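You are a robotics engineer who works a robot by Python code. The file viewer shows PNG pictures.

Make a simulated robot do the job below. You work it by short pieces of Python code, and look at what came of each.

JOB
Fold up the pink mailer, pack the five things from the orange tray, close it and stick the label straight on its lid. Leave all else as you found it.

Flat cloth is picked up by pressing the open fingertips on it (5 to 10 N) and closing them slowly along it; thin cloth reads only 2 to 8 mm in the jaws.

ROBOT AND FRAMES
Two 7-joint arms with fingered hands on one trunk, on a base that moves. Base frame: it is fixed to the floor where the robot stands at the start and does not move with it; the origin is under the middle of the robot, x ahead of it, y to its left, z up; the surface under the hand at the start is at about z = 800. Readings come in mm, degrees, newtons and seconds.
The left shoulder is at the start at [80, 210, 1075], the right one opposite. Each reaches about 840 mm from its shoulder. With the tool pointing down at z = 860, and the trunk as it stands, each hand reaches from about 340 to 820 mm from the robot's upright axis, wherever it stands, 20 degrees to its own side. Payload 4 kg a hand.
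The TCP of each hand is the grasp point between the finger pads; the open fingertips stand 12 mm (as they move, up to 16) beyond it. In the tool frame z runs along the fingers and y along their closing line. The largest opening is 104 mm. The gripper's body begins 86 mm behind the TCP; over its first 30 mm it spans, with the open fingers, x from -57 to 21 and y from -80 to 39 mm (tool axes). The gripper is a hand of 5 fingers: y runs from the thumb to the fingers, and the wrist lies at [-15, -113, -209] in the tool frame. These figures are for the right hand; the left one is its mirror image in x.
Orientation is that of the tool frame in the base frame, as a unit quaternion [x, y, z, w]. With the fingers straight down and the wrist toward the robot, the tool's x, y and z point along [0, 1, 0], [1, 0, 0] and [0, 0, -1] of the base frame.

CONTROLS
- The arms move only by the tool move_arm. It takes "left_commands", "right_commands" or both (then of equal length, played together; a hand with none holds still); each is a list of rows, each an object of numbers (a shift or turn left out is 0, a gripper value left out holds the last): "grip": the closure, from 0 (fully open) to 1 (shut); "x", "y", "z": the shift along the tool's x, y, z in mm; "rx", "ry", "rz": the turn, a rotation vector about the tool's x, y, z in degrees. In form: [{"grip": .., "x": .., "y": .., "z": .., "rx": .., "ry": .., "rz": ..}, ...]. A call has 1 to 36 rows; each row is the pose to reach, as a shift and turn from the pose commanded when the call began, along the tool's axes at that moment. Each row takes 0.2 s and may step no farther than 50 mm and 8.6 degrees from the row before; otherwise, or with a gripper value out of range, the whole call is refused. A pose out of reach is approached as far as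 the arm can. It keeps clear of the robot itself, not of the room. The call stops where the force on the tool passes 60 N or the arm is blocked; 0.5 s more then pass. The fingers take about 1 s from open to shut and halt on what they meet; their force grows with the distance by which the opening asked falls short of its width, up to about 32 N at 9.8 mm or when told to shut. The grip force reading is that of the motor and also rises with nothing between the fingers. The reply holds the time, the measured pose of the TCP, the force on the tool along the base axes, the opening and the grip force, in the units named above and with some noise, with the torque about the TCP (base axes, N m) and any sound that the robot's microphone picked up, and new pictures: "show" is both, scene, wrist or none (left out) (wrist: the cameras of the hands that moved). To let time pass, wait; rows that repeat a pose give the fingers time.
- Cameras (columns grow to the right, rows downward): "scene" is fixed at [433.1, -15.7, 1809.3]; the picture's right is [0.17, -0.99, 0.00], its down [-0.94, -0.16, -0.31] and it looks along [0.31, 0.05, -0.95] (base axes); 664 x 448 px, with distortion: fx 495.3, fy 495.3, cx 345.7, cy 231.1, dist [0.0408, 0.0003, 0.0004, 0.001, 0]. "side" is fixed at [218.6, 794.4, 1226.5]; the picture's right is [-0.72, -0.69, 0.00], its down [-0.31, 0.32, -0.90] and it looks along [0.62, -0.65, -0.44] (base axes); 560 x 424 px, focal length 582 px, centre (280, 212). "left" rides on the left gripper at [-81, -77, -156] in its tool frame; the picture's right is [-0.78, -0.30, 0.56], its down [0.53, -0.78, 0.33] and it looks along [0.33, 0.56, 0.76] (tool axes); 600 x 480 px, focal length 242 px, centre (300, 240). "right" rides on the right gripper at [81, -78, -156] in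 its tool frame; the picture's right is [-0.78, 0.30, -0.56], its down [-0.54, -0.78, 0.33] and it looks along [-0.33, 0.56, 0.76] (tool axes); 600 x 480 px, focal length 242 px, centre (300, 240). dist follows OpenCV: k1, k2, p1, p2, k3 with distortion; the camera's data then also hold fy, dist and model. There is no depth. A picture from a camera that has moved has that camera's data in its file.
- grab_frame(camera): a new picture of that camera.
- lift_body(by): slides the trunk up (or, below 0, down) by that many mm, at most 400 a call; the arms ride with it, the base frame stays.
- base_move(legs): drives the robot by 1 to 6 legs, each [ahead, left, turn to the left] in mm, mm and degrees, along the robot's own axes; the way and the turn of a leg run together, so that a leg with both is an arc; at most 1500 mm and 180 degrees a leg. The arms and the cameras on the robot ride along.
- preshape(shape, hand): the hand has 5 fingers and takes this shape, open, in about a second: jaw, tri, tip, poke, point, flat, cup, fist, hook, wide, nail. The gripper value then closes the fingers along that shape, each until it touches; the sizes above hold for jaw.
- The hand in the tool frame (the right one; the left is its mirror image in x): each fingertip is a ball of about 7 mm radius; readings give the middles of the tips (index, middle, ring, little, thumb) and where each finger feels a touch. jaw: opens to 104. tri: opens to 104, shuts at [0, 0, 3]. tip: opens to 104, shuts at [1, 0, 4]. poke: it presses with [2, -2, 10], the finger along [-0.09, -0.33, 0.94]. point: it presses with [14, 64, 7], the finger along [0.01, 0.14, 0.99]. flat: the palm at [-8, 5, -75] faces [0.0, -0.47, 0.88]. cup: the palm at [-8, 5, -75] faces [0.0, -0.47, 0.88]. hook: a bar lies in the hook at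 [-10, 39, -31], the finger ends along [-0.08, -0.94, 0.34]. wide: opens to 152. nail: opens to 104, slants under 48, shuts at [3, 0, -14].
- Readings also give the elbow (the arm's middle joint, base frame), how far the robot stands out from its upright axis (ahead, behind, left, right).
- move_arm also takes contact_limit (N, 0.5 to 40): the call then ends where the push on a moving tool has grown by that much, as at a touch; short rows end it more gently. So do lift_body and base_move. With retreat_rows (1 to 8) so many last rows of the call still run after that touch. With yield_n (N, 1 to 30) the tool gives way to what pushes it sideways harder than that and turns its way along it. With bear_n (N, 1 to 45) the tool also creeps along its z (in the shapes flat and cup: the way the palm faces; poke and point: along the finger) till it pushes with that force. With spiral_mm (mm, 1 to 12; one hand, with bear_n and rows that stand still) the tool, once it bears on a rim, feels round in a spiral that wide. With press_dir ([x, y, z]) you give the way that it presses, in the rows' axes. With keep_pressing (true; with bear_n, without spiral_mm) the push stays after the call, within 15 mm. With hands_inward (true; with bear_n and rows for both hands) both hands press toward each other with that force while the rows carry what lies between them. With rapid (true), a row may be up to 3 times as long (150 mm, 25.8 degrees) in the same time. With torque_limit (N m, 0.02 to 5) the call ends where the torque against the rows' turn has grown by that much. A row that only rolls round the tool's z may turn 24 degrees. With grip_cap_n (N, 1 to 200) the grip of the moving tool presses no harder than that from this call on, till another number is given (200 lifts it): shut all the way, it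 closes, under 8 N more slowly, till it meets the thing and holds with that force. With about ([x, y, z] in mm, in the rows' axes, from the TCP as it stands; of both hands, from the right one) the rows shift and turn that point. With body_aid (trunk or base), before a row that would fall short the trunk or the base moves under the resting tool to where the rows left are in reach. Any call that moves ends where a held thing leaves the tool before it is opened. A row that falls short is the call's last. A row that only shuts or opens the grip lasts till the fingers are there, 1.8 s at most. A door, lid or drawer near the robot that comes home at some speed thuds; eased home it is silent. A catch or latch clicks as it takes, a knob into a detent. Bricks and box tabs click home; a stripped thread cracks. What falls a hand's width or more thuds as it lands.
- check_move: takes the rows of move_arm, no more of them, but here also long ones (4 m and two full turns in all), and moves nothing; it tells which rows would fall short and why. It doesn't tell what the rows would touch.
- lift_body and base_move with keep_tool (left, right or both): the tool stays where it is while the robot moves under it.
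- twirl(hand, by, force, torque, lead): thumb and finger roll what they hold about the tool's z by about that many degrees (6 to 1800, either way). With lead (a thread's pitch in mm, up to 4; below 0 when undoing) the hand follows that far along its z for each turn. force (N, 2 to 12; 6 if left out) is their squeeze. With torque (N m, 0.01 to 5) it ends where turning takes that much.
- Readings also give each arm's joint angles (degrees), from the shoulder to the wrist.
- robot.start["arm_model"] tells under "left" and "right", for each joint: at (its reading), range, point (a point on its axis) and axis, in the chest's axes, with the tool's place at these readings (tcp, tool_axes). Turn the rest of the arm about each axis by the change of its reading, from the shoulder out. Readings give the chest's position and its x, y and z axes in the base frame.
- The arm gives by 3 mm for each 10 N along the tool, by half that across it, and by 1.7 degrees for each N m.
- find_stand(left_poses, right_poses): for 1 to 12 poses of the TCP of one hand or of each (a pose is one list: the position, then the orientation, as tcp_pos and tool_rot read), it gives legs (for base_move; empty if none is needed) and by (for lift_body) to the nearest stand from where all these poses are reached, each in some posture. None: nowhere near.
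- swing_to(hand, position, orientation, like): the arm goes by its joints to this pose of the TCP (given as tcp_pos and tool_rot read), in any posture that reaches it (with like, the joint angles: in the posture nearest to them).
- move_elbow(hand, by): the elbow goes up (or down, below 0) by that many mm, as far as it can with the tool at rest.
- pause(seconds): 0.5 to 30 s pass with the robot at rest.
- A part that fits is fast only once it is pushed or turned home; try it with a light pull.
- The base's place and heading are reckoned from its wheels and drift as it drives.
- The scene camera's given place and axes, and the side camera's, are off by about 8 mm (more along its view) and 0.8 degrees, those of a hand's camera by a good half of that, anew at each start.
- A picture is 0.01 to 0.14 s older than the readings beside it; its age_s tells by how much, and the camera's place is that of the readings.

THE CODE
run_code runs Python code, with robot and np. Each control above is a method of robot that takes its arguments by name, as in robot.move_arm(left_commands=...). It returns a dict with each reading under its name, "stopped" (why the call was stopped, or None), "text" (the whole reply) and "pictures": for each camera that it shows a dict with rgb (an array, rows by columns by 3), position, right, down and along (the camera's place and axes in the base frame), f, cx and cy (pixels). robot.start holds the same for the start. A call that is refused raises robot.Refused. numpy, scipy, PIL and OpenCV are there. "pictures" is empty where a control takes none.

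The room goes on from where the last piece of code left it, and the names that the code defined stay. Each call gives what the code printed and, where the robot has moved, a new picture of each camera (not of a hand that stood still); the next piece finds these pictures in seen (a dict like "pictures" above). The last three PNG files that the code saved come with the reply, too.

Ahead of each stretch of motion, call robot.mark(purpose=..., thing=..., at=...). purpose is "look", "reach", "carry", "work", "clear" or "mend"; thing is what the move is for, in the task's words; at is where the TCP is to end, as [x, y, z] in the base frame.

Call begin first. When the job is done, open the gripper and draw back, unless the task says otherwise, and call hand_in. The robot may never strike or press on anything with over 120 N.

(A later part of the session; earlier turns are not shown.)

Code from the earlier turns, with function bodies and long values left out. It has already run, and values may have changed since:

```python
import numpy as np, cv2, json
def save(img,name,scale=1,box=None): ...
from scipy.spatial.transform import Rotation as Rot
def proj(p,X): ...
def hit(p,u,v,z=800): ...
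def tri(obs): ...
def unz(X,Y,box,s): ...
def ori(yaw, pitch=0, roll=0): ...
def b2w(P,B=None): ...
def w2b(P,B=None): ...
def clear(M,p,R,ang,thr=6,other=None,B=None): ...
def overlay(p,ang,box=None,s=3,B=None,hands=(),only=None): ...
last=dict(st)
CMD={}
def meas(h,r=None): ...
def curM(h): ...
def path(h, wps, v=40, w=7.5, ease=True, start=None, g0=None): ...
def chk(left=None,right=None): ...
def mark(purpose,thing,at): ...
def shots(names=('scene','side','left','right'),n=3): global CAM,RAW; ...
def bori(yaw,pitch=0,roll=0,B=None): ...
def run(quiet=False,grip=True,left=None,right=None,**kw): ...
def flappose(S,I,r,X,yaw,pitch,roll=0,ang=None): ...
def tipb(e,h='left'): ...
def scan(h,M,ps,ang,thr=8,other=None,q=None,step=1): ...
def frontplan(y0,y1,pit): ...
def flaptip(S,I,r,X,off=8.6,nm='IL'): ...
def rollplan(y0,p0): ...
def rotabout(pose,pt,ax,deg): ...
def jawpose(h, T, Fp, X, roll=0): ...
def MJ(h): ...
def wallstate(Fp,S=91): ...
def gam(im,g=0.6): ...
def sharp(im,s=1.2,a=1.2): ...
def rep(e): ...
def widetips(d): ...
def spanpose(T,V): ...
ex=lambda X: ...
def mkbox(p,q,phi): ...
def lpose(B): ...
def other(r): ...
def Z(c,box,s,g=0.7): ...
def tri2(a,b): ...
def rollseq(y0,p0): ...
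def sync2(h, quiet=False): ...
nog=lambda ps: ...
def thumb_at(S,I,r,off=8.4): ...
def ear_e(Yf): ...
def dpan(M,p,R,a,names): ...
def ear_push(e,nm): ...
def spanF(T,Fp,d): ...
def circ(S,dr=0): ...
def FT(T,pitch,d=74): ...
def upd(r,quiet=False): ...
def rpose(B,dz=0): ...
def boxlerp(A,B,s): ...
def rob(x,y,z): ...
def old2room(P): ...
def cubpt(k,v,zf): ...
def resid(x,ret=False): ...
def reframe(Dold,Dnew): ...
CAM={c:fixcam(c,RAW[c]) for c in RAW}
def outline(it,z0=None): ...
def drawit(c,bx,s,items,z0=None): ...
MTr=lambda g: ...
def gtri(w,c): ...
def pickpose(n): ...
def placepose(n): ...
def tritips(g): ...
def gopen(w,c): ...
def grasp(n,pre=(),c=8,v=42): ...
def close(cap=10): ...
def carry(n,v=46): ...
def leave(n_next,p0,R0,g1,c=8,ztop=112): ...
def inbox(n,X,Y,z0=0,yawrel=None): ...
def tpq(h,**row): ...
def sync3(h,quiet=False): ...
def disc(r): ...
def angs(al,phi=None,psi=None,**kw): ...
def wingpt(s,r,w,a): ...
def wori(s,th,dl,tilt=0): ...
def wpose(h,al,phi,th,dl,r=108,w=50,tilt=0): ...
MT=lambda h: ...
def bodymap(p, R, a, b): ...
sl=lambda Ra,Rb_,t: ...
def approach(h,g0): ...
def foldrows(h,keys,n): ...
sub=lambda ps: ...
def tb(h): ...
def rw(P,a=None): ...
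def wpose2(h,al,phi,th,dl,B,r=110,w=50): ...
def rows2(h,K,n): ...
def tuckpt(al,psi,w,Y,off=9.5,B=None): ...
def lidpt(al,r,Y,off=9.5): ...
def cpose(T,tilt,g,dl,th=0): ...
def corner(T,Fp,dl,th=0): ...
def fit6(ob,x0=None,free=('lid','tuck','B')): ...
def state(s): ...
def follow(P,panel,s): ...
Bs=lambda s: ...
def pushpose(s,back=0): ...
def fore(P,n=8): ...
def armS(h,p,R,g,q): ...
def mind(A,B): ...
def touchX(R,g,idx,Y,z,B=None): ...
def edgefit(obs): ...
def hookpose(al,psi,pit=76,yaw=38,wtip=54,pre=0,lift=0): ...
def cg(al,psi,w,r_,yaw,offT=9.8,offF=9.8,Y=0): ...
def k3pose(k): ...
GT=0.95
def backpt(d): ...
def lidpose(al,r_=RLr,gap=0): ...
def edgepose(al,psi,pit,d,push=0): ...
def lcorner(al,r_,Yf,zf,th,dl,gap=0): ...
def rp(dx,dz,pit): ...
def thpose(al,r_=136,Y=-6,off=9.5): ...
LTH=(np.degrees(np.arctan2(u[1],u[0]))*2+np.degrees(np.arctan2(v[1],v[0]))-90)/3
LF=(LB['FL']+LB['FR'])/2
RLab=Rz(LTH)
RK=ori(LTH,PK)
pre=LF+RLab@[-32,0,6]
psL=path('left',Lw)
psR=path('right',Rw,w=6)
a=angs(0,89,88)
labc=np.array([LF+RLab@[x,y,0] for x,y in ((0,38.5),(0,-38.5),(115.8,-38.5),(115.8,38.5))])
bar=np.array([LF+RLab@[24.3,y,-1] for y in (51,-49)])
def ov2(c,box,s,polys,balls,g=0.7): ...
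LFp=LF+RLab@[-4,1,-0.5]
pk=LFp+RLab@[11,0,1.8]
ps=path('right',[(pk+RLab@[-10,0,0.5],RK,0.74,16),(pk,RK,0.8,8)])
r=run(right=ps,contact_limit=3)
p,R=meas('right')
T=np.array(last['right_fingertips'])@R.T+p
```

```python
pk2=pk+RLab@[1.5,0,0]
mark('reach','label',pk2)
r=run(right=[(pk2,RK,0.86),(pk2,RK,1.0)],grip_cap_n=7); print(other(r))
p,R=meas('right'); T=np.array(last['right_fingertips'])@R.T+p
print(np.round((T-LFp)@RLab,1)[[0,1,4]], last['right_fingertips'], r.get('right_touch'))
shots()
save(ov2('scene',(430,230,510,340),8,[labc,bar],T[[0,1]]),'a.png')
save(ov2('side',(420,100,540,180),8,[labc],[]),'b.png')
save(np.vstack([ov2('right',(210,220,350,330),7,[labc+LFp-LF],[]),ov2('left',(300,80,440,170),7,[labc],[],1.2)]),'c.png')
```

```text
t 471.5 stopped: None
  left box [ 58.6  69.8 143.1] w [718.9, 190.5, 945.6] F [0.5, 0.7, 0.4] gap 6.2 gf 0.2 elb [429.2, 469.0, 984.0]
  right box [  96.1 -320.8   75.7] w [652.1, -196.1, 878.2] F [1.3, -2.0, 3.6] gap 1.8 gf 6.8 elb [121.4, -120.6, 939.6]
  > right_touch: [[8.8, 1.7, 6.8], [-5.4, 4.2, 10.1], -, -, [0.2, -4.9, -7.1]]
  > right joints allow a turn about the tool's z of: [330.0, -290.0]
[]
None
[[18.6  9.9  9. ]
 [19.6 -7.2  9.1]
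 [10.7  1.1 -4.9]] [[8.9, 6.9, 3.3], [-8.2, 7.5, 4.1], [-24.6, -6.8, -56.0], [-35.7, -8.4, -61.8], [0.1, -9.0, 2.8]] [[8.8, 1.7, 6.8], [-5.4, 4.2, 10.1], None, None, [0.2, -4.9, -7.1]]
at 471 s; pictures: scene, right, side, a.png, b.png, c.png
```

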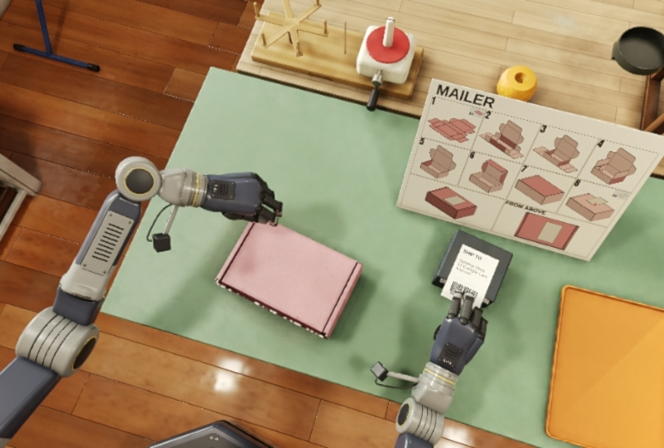

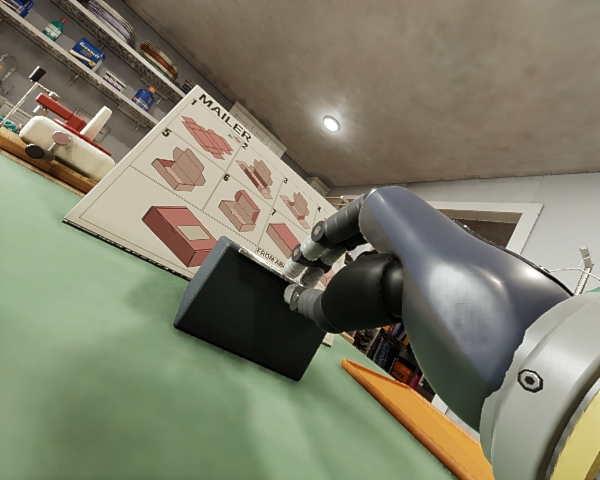

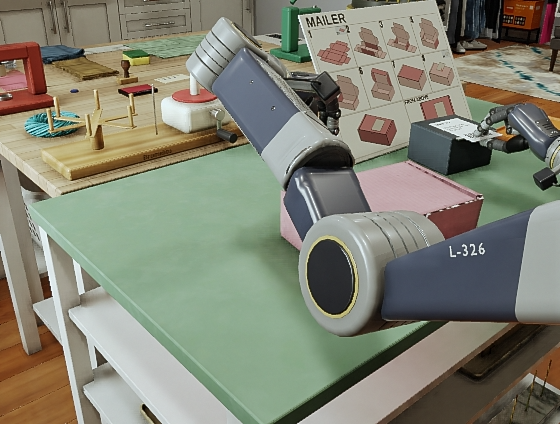

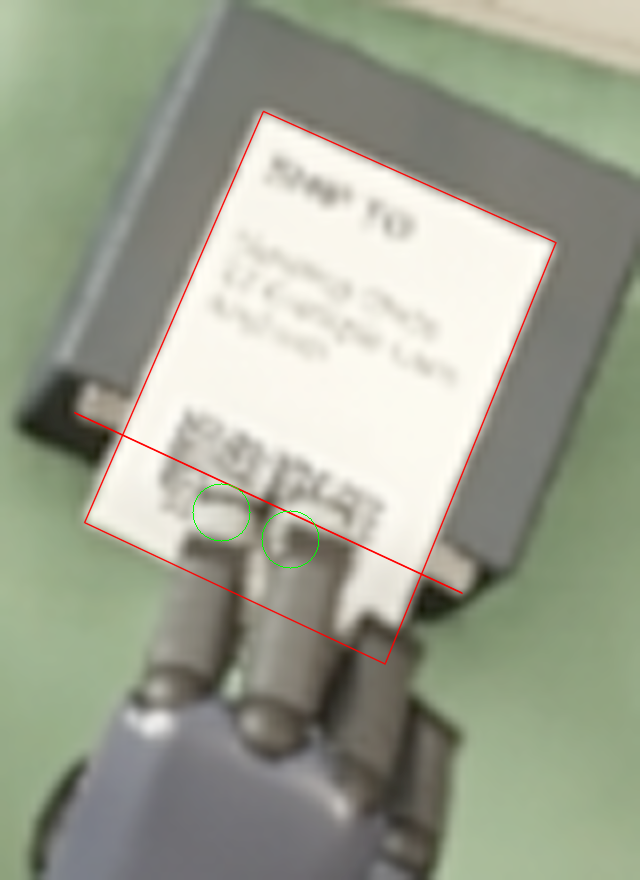

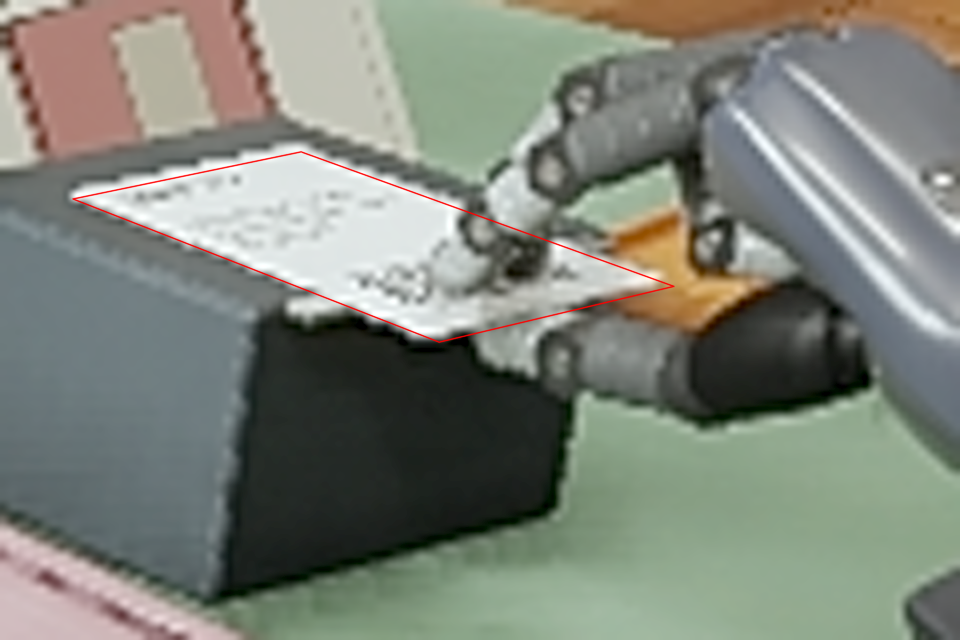

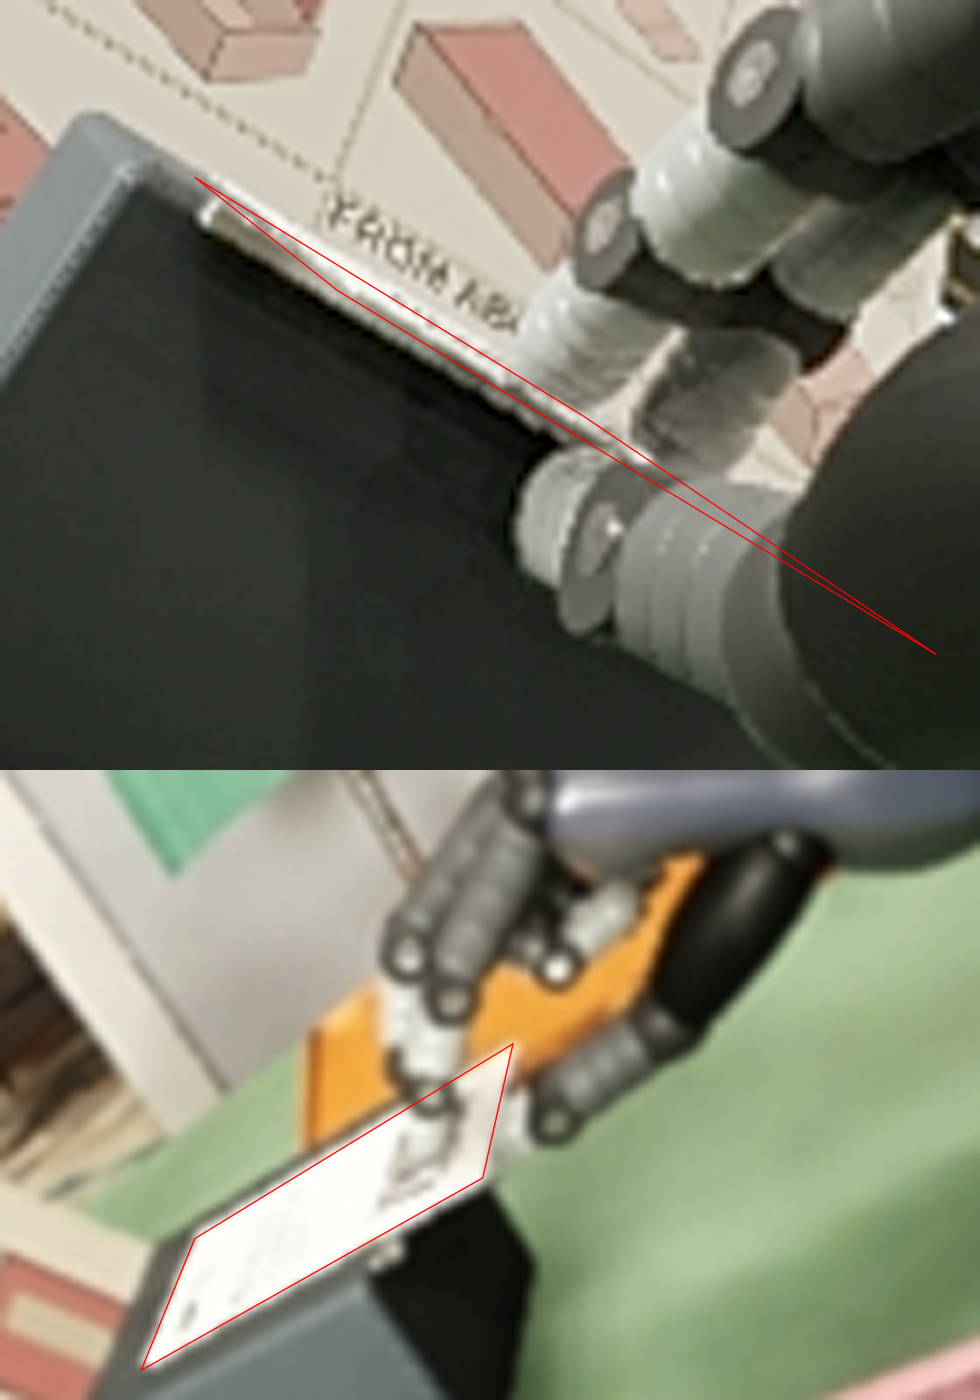

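```python
ps=path('right',[(pk2+RLab@[0.5,0,12],RK,None,3),(pk2+RLab@[2,0,28],RK,None,5)])
mark('carry','label',ps[-1][0])
r=run(right=nog(ps),grip=False,contact_limit=14); print(other(r))
p,R=meas('right'); T=np.array(last['right_fingertips'])@R.T+p
print(np.round((T-LFp)@RLab,1)[[0,1,4]], last['right_fingertips'], r.get('right_touch'))
shots()
save(ov2('scene',(430,230,510,340),8,[labc,bar],T[[0,1]]),'a.png')
save(ov2('side',(420,90,540,170),8,[labc],[]),'b.png')
save(np.vstack([ov2('right',(200,220,340,330),7,[labc+LFp-LF],[]),ov2('left',(300,80,440,170),7,[labc],[],1.2)]),'c.png')
```

```text
t 473.6 stopped: None
  left box [ 58.7  69.6 142.9] w [719.0, 190.3, 945.4] F [0.8, 0.5, -0.6] gap 6.2 gf 0.1 elb [429.2, 469.0, 984.0]
  right box [  98.5 -321.8  100.4] w [654.2, -197.7, 902.9] F [0.3, -0.8, -0.4] gap 0.2 gf 6.8 elb [121.2, -119.4, 939.0]
  > right_touch: [[8.9, 0.7, 2.2], [-8.2, -1.0, 3.4], -, -, [-0.4, -1.2, 1.2]]
  > right joints allow a turn about the tool's z of: [330.0, -290.0]
[]
None
[[21.2  9.5 31.1]
 [20.7 -9.1 32. ]
 [13.8  0.7 21.7]] [[9.5, 4.7, 4.6], [-9.1, 5.3, 3.8], [-24.3, -4.9, -65.7], [-36.8, -5.2, -70.6], [0.7, -7.1, 2.5]] [[8.9, 0.7, 2.2], [-8.2, -1.0, 3.4], None, None, [-0.4, -1.2, 1.2]]
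at 474 s; pictures: scene, right, side, a.png, b.png, c.png
```

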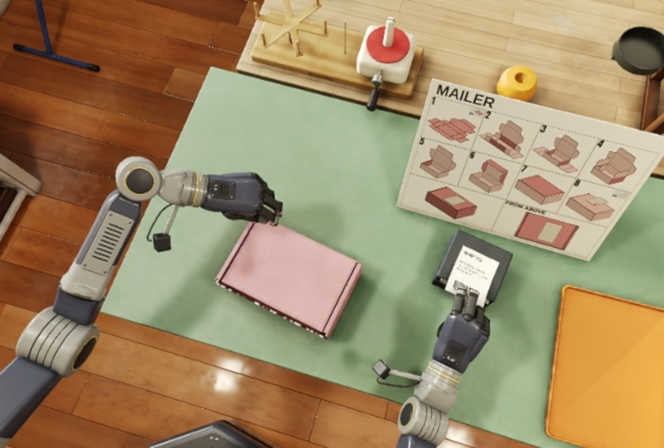

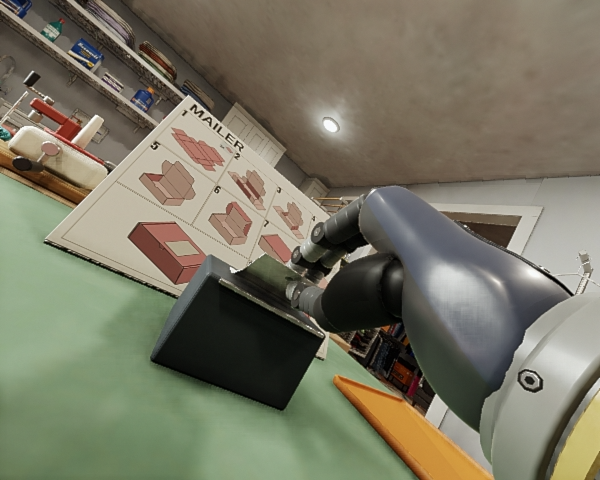

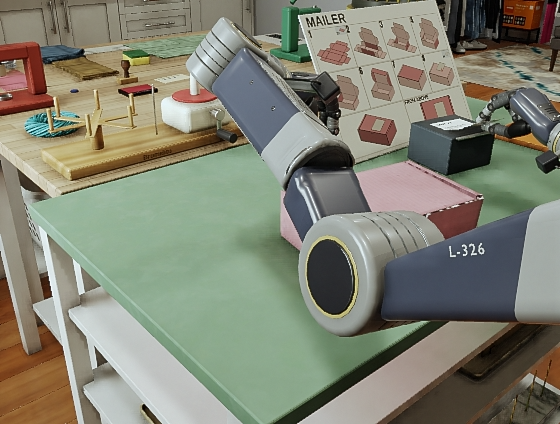

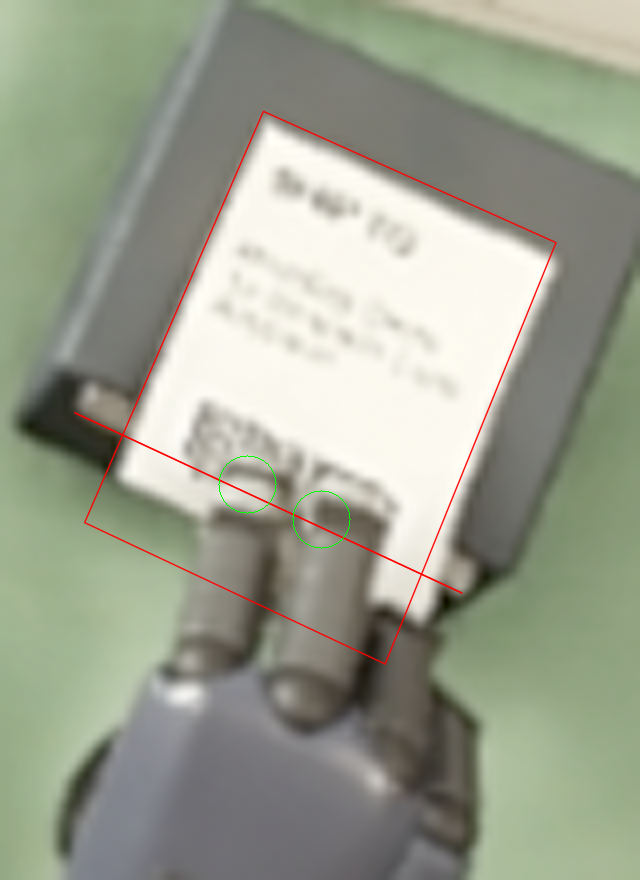

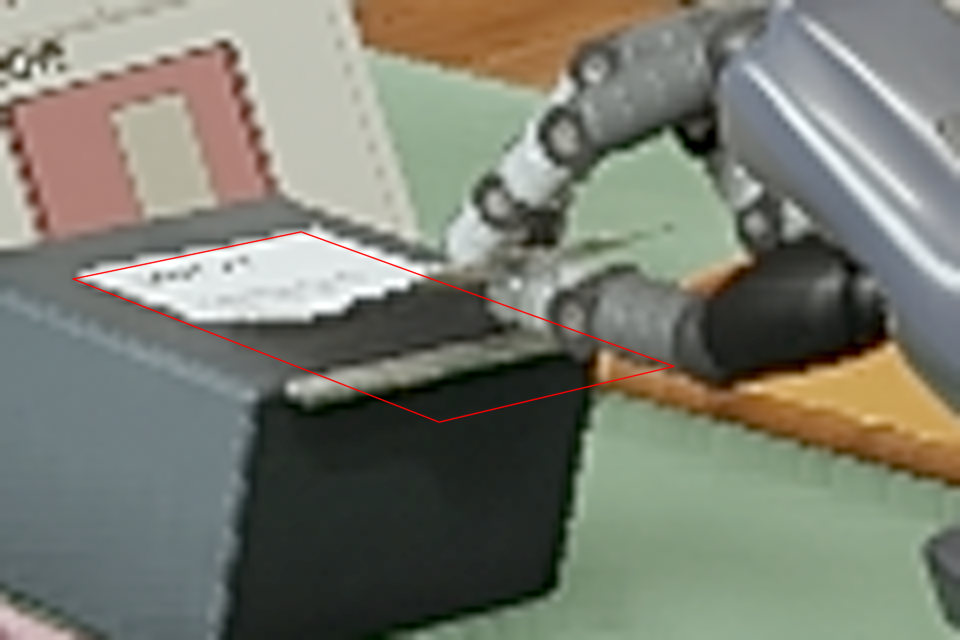

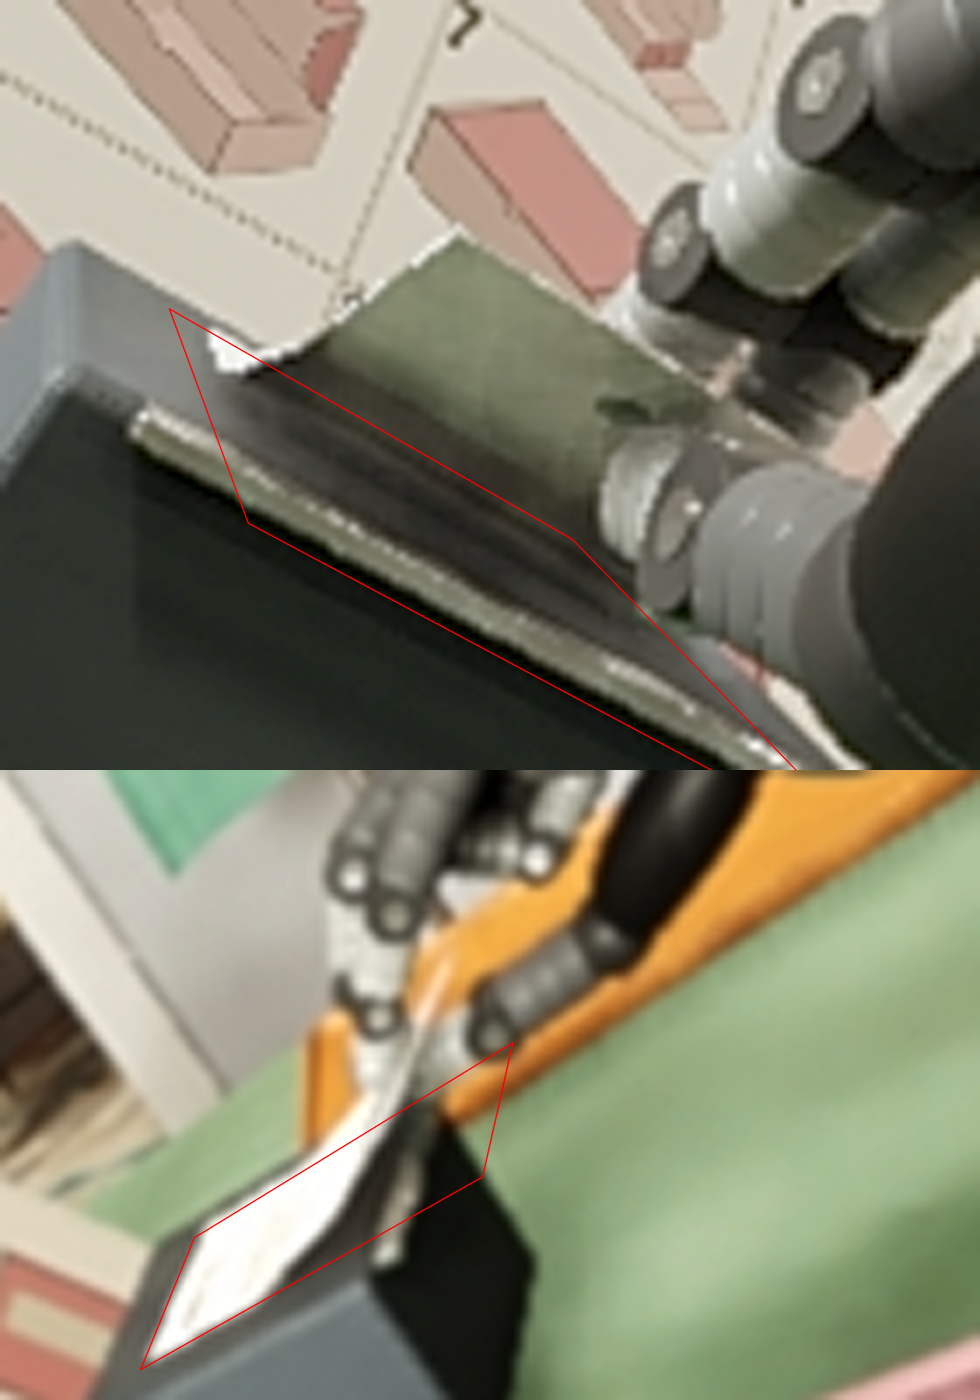

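```python
p1=CMD['right'][0]
ps=path('right',[(p1+RLab@[8,0,35],RK,None,10),(p1+RLab@[8,8,70],ori(LTH,64),None,16),(p1+RLab@[-15,80,85],ori(LTH,64),None,22)])
mark('carry','label',ps[-1][0])
r=run(right=nog(ps),grip=False); print(other(r))
p,R=meas('right'); T=np.array(last['right_fingertips'])@R.T+p
print(np.round((T-LFp)@RLab,1)[[0,1,4]], last['right_fingertips'], r.get('right_touch'),last['right_joint angles'])
shots()
save(Z('scene',(380,210,500,330),8,0.9),'a.png')
save(Z('side',(380,60,520,160),7,0.8),'b.png')
save(np.vstack([Z('right',(200,220,340,330),7,0.7),Z('left',(280,60,420,160),7,1.2)]),'c.png')
```

```text
t 476.2 stopped: None
  left box [ 58.6  69.9 143.1] w [718.9, 190.6, 945.6] F [-1.7, -0.3, 0.1] gap 6.2 gf 0.1 elb [430.1, 469.8, 982.7]
  right box [  84.1 -242.3  185.2] w [661.2, -117.2, 987.7] F [-0.6, -0.6, 0.3] gap 0.2 gf 6.7 elb [129.9, -105.5, 923.2]
  > right_touch: [[8.5, 0.7, 4.3], [-9.8, -0.9, 3.9], -, -, [-0.1, -0.8, 3.3]]
  > right joints allow a turn about the tool's z of: [330.0, -300.0]
[]
None
[[  7.   89.1 116.1]
 [  6.6  70.5 117. ]
 [ -0.4  80.5 107.3]] [[9.5, 4.7, 4.6], [-9.1, 5.3, 3.8], [-24.3, -4.9, -65.7], [-36.8, -5.2, -70.6], [0.9, -6.5, 1.8]] [[8.5, 0.7, 4.3], [-9.8, -0.9, 3.9], None, None, [-0.1, -0.8, 3.3]] [46.7, 49.5, -69.0, 78.9, 125.3, 19.4, -82.7]
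at 476 s; pictures: scene, right, side, a.png, b.png, c.png
```

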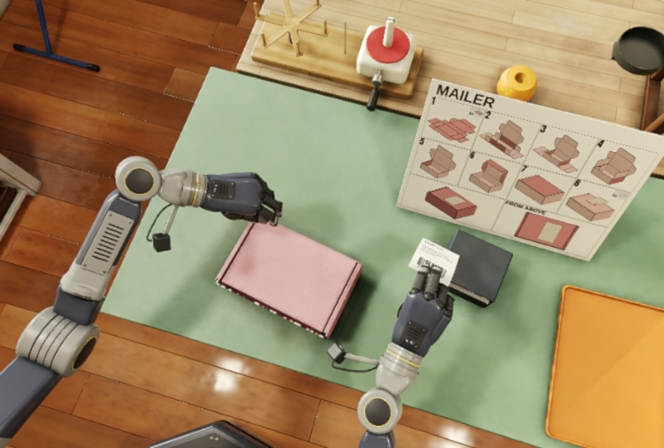

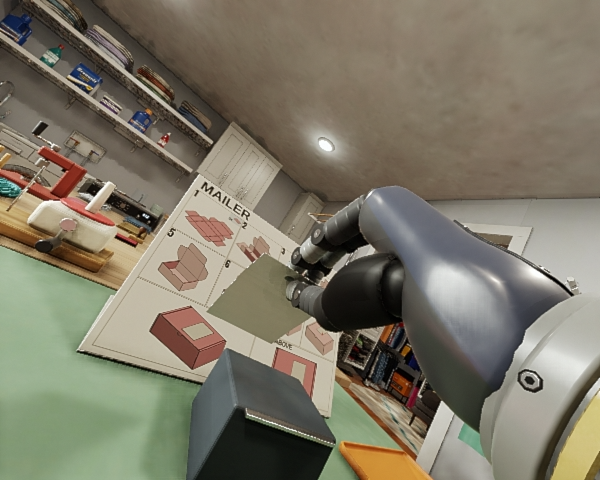

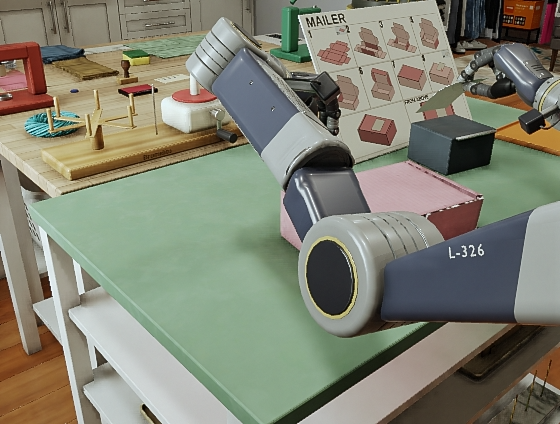

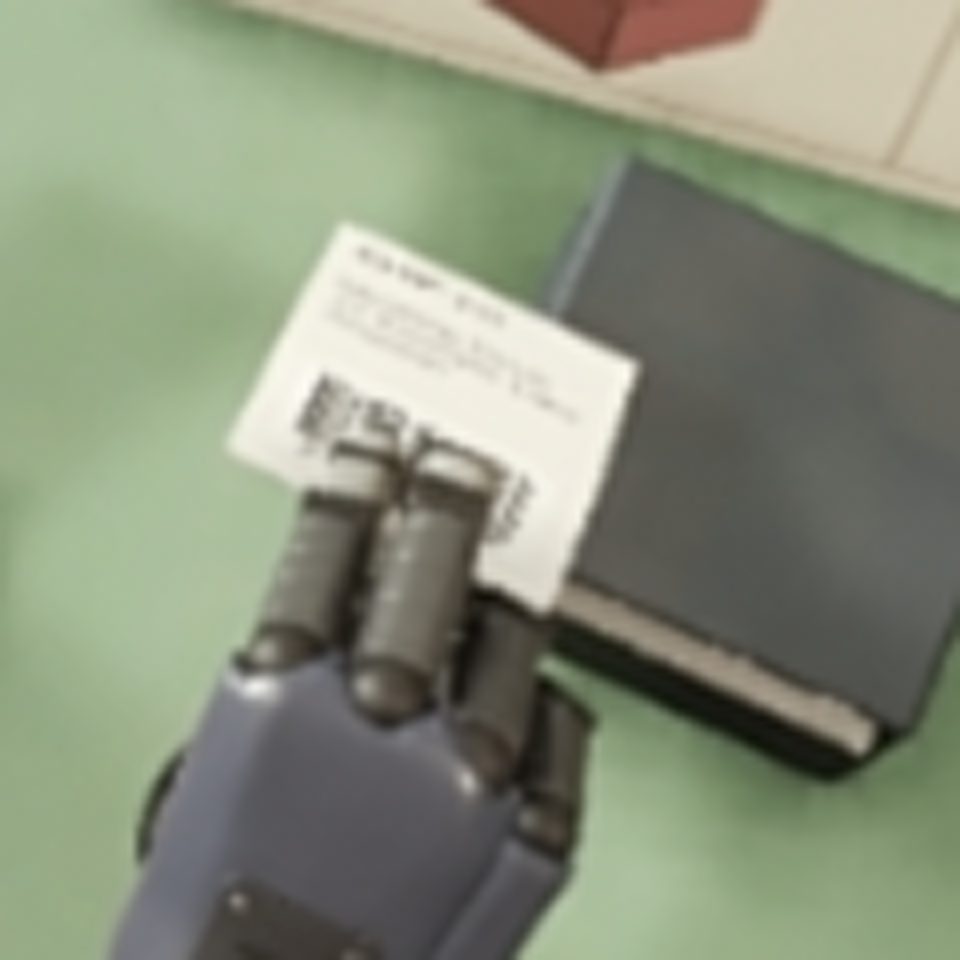

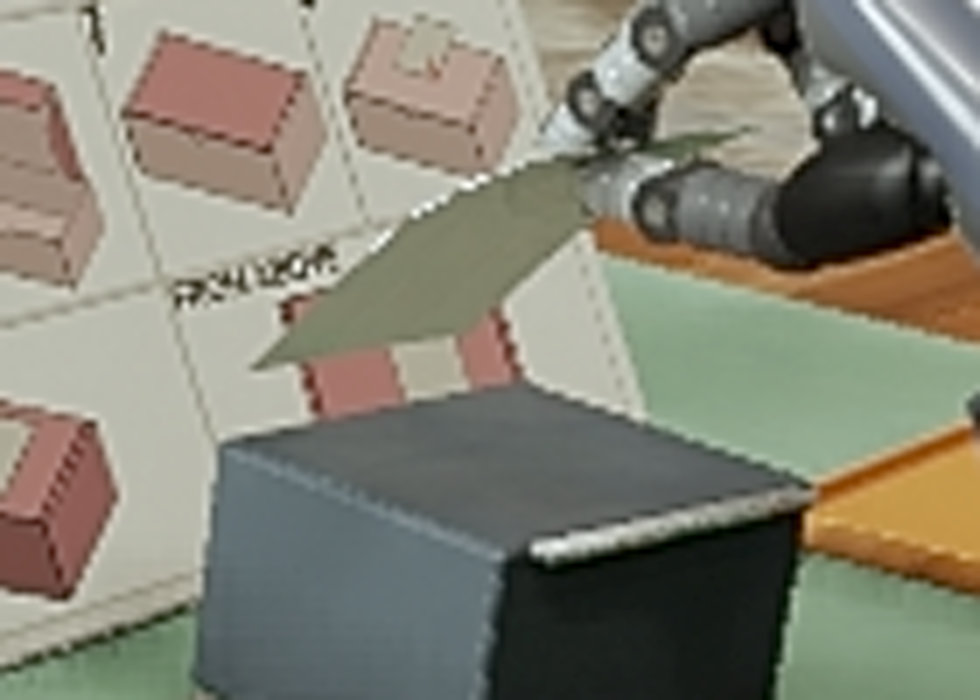

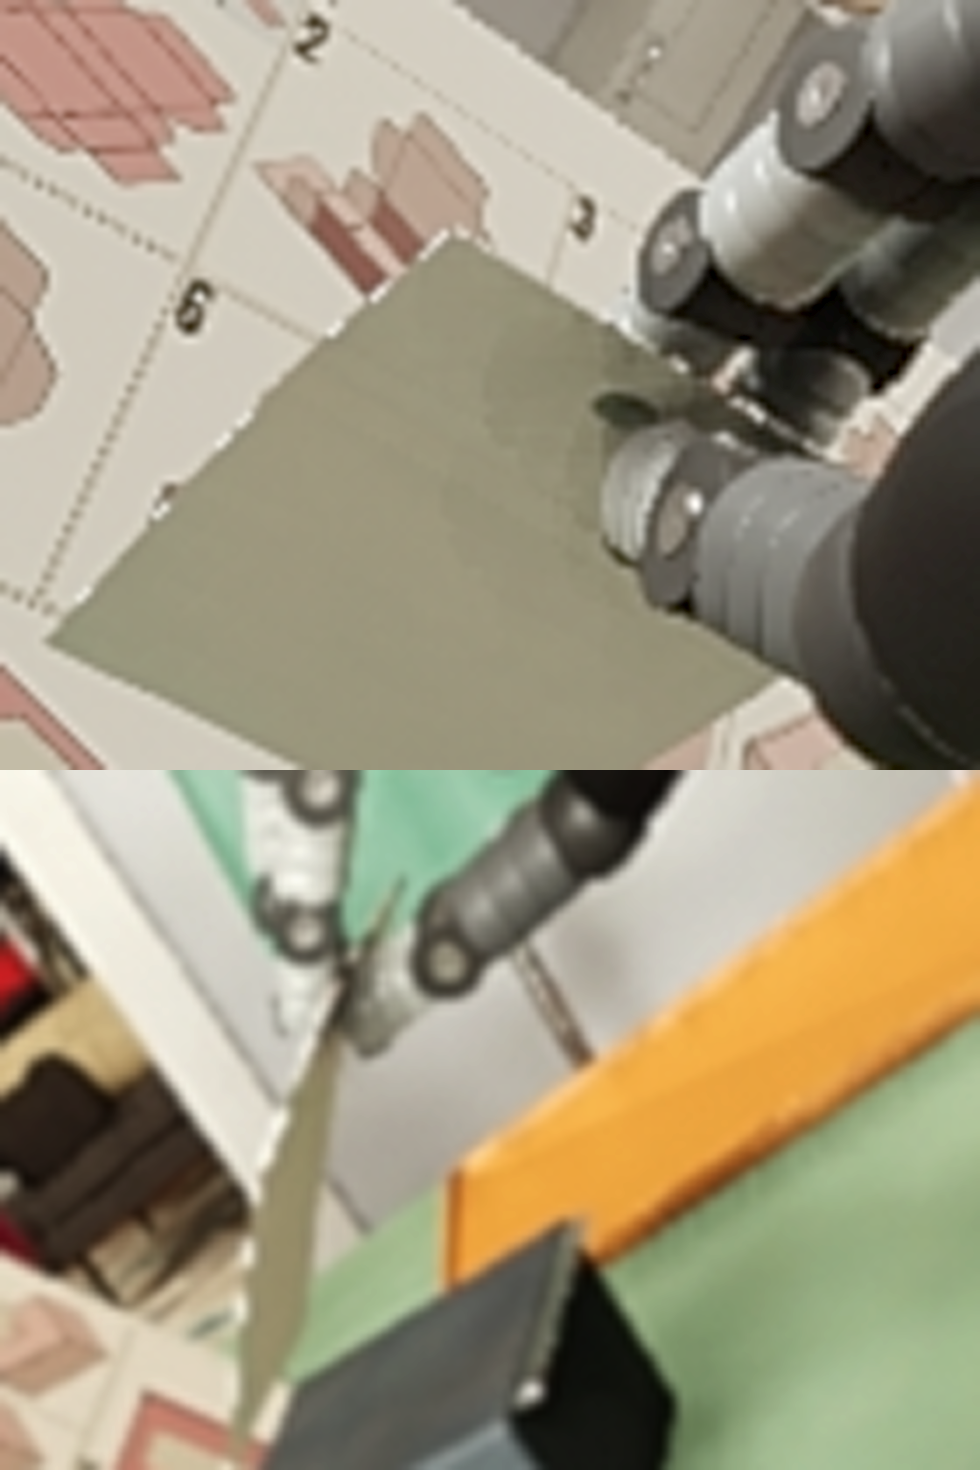

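```python
b1=(380,210,500,330); b2=(380,60,520,160); b3=(200,220,340,330)
obs={'farL':[('scene',343,222,b1,8),('side',250,369,b2,7),('right',44,640,b3,7)],
     'farR':[('scene',642,364,b1,8),('side',462,331,b2,7)],
     'nearL':[('scene',226,449,b1,8),('right',455,230,b3,7)],
     'nearR':[('scene',545,616,b1,8),('side',762,127,b2,7)]}
p,R=meas('right'); LC={}
for k,o in obs.items():
    X,res=tri([(CAM[c],*unz(u,v,bx,s)) for c,u,v,bx,s in o]); LC[k]=X; print(k,np.round(X,1),np.round(RLab.T@(X-p),1),res)
X,res=tri([(CAM[c],*unz(u,v,bx,s)) for c,u,v,bx,s in obs['farL'][:2]]); print('farL ss',np.round(RLab.T@(X-p),1),res)
d=X-LC['farR']; print(np.linalg.norm(d),np.degrees(np.arctan2(d[1],d[0]))-90,np.degrees(np.arcsin(d[2]/77)))
print('hand rot err',np.round(np.degrees(Rot.from_matrix(R@CMD['right'][1].T).as_rotvec()),2),np.round(CMD['right'][0]-p,1))
shots(n=6)
save(Z('scene',(205,210,375,345),6,1.2),'a.png')
save(Z('right',(190,240,340,360),7,0.7),'b.png')
save(Z('left',(300,120,600,480),3,1.5),'c.png')
```

```text
farL [ 747.1 -104.5  920.1] [ 79.7  34.5 -67.6] [array([ 0.2, -0.2]), array([0.4, 0.1]), array([-0.7, -0.3])]
farR [ 727.4 -177.9  918.9] [ 79.6 -41.5 -68.8] [array([-0.2, -0.9]), array([0.9, 0.3])]
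nearL [665.3 -80.  993.7] [-5.7 37.   6. ] [array([0., 0.]), array([-0.1, -0.1])]
nearR [ 643.5 -151.6  992.8] [ -8.2 -37.8   5.1] [array([-0.2, -0.7]), array([0.7, 0.2])]
farL ss [ 79.6  35.  -67.4] [array([-0.1, -0.2]), array([0.2, 0.1])]
76.49510247804358 -14.9923281321404 0.984408357206129
hand rot err [ 0.1 -0.1  0.2] [-1.2  0.8  0.9]
at 476 s; pictures: a.png, b.png, c.png
```

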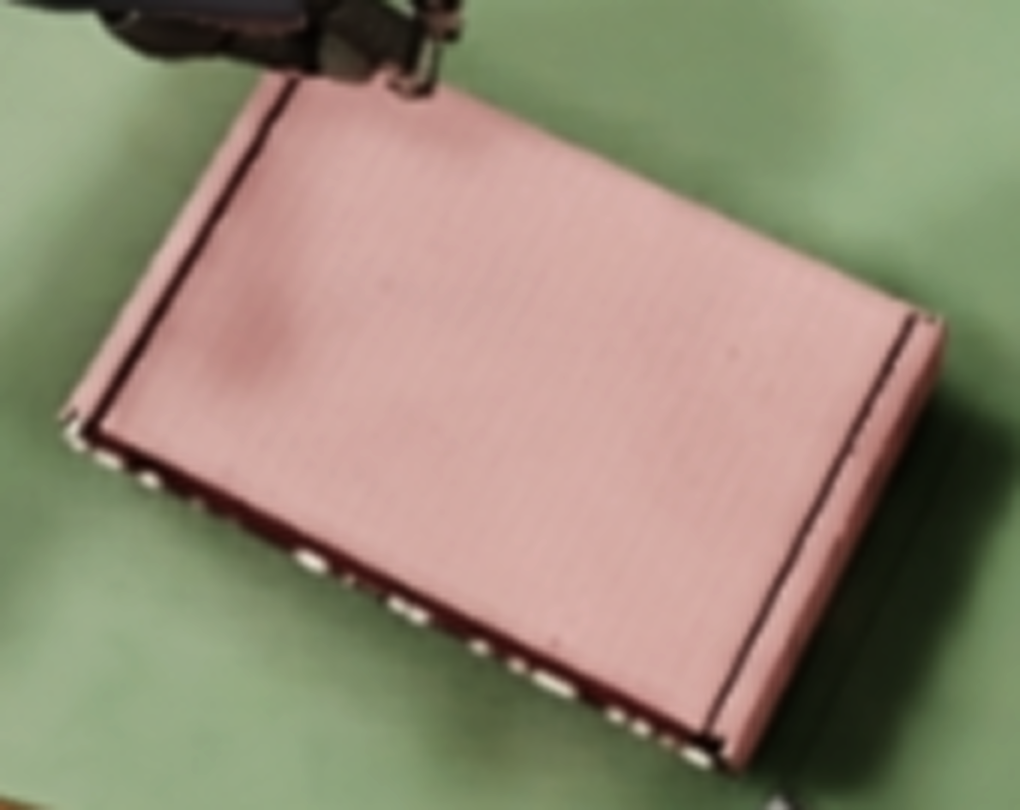

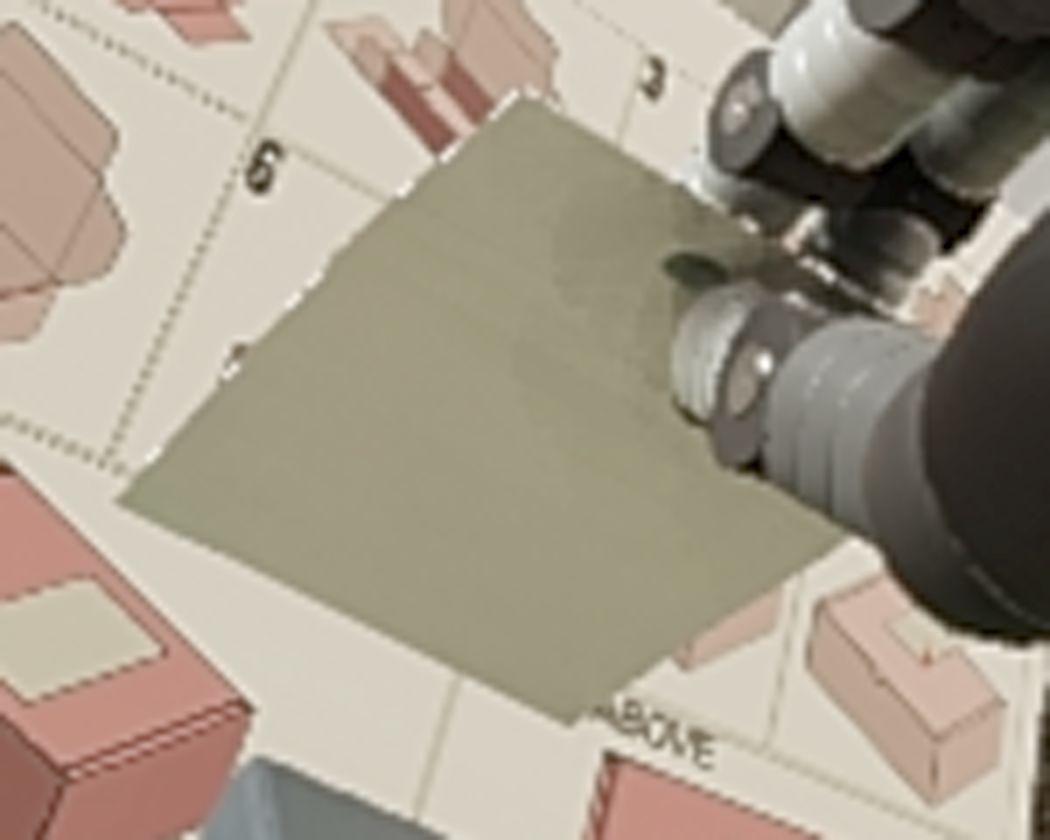

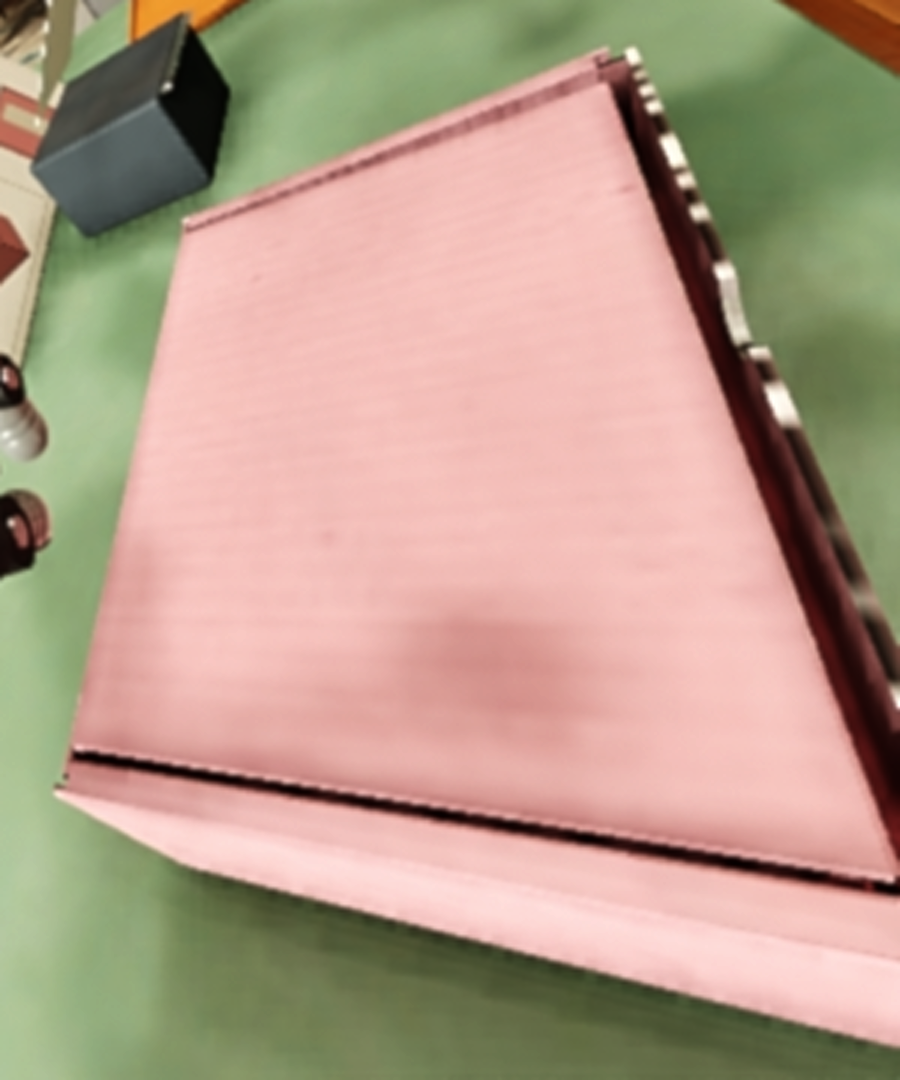

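```python
b1=(205,210,375,345); b3=(300,120,600,480)
obs={'FL':[('scene',98,428,b1,6),('left',894,876,b3,3)],'FR':[('scene',704,736,b1,6),('left',607,83,b3,3)],'BR':[('scene',909,315,b1,6),('left',186,232,b3,3)]}
for k,o in obs.items():
    X,res=tri([(CAM[c],*unz(u,v,bx,s)) for c,u,v,bx,s in o]); print(k,np.round(w2b(X),1),res)
H={k:w2b(hit(CAM['scene'],*unz(u,v,b1,6),802.5+z)) for k,(u,v,z) in {'FL':(98,428,72),'FR':(704,736,72),'BR':(909,315,75.5),'L2':(296,82,75),'B2':(470,94,75.5)}.items()}
for k in H: print(k,np.round(H[k],1))
# label profile: free elastica and pinch at a given height over the lid
for pit,hh in ((62,28),(62,24),(58,22),(66,30)):
    R=bori(1.5,pit); pp=b2w([-40,-19,74+hh]); print(pit,hh,clear(curM('right'),pp,R,angs(-1,89,88),thr=25))
q=np.array(last['right_joint angles'])
ps=path('right',[(b2w([-10,-60,165]),bori(1.5,66),None,35),(b2w([-20,-16,152]),bori(1.5,66),None,20),(b2w([-40,-16,100]),bori(1.5,62),None,20)])
SLh,_,_,_,_=armS('left',*meas('left'),GT,np.array(last['left_joint angles']))
q=scan('right',curM('right'),ps,angs(-1,89,88),thr=12,other=SLh); chk(right=ps)
```

```text
FL [-75.8 112.3  64.3] [array([ 0.2, -0.3]), array([2.4, 0.7])]
FR [ -77.2 -111.6   64.7] [array([-0.1,  0.1]), array([-0.2,  0.1])]
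BR [  74.6 -110.1   71.8] [array([ 0. , -0.2]), array([ 0.3, -0.1])]
FL [-77.2 109.8  72. ]
FR [ -77.7 -112.4   72. ]
BR [  73.2 -110.6   75.5]
L2 [ 54.6 110.7  75. ]
B2 [76.7 55.8 75.5]
62 28 F-th2:22 lid-th3:15 tuck-th2:21
62 24 F-th2:18 lid-th3:11 tuck-th2:17
58 22 F-th2:18 lid-th3:10 tuck-th2:17
66 30 F-th2:21 lid-th3:17 tuck-th2:22
0 [75, -226, 184] [47, 50, -73, 80, 125, 23, -81]  
1 [59, -195, 181] [46, 47, -74, 85, 125, 27, -85]  
2 [43, -164, 177] [43, 42, -73, 88, 124, 30, -89]  
3 [27, -133, 174] [40, 37, -71, 90, 122, 32, -93]  
4 [12, -102, 170] [35, 32, -67, 92, 119, 34, -96]  
5 [-4, -71, 166] [28, 27, -63, 93, 114, 35, -98]  
6 [-13, -48, 161] [22, 25, -59, 93, 111, 37, -98]  
7 [-17, -29, 156] [15, 23, -54, 91, 107, 38, -98]  
8 [-22, -16, 147] [10, 21, -50, 90, 104, 38, -97]  
9 [-29, -16, 128] [8, 18, -47, 90, 102, 37, -96]  
10 [-36, -16, 109] [7, 15, -44, 90, 99, 35, -95]  
11 [-40, -16, 100] [5, 14, -42, 90, 98, 34, -94]  
check: every row is in reach
right fingertips at the last pose, as now bent (base frame): [[609.0, 141.0, 905.0], [605.0, 124.0, 905.0], [537.0, 124.0, 928.0], [529.0, 113.0, 930.0], [600.0, 134.0, 896.0]]
at 476 s; pictures: scene, side
```

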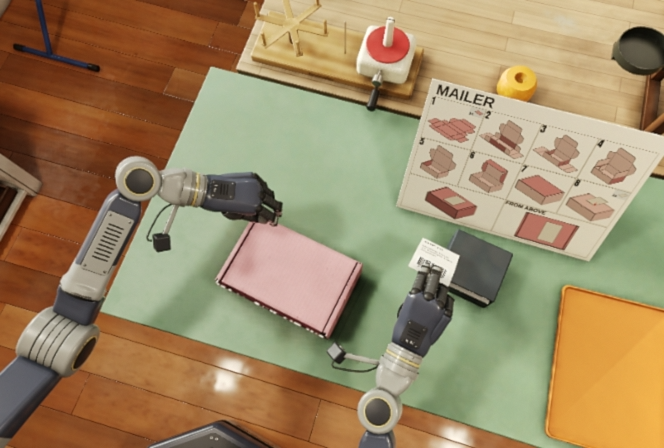

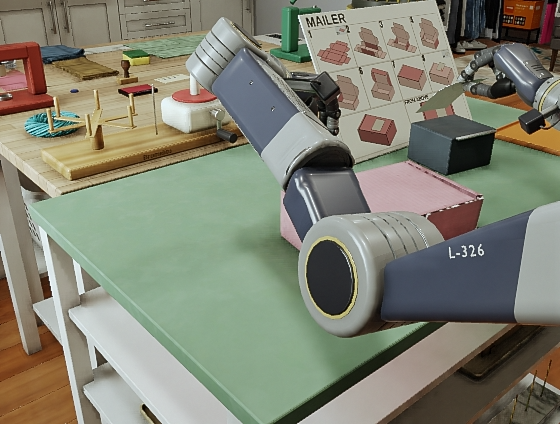

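```python
from scipy.optimize import minimize
def elas(Lc,s0,h=None,L=107.,n=18):
    ds=L/n
    def xy(t): a=np.r_[t]; return np.cumsum(ds*np.cos(a)),np.cumsum(-ds*np.sin(a))
    def E(t):
        x,z=xy(t); d=np.diff(np.r_[np.radians(s0),t]); w=np.r_[2,np.ones(n-1)]
        return 0.5*Lc**3*np.sum(w*d**2)/ds+np.sum(z+0.5*ds*np.sin(t))*ds
    cons=[] if h is None else [{'type':'ineq','fun':lambda t:xy(t)[1]+h}]
    s_=minimize(lambda t:E(t)/1e3,np.full(n,np.radians(s0 if h is None else min(s0,np.degrees(np.arcsin(min(h/L,1)))))),constraints=cons,method='SLSQP',options={'maxiter':500,'ftol':1e-12}); return xy(s_.x)+(np.degrees(s_.x),)
for Lc in (60,70,80,90): x,z,a=elas(Lc,29); print(Lc,round(x[-1],1),round(z[-1],1),round(a[-1]))
for h in (66,60,50,40,32,26,22):
    x,z,a=elas(78,29,h); print(h,round(x[-1],1),np.round(z[[5,8,11,14]]+h,1),round(a[-1]))
RPl=bori(1.7,64)
pA=b2w([-21.5,-18,149])
ps=path('right',[(b2w([15,-100,172]),RPl,None,36),(b2w([-15,-32,158]),RPl,None,24),(pA,RPl,None,10)])
mark('carry','label',b2w([-44,-18,96]))
r=run(right=nog(ps),grip=False); print(other(r))
shots(n=4)
save(Z('scene',(230,215,370,345),7,1.2),'a.png')
save(Z('side',(340,120,490,230),7,0.9),'b.png')
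save(np.vstack([Z('right',(150,220,350,370),5,0.7),Z('left',(310,100,560,290),4,1.5)]),'c.png')
```

```text
60 63.7 -84.5 60
70 73.3 -77.1 52
80 79.6 -71.0 46
90 83.7 -66.4 41
66 84.0 [45.9 34.6 23.1 11.5] 40
60 88.6 [40.8 30.5 20.2 10. ] 34
50 94.5 [32.2 23.5 15.3  7.5] 25
40 98.9 [23.6 16.5 10.3  4.9] 16
32 101.4 [16.7 10.9  6.3  2.8] 9
26 102.7 [11.5  6.6  3.3  1.3] 4
22 103.4 [8.1 3.8 1.4 0.3] 1
t 479.5 stopped: None
  left box [ 58.6  70.4 143.1] w [719.1, 191.1, 945.6] F [-0.1, 0.8, 1.0] gap 6.2 gf 0.0 elb [430.1, 469.8, 982.7]
  right box [-21.8 -18.9 149.2] w [618.0, 126.2, 951.7] F [0.1, 0.2, 0.4] gap 0.2 gf 7.3 elb [161.8, -28.8, 877.5]
  > right_touch: [[8.5, -0.2, 3.8], [-9.5, -0.6, 2.7], -, -, [0.0, -1.2, 3.2]]
  > right joints allow a turn about the tool's z of: [280.0, -90.0]
[]
None
at 480 s; pictures: scene, right, side, a.png, b.png, c.png
```

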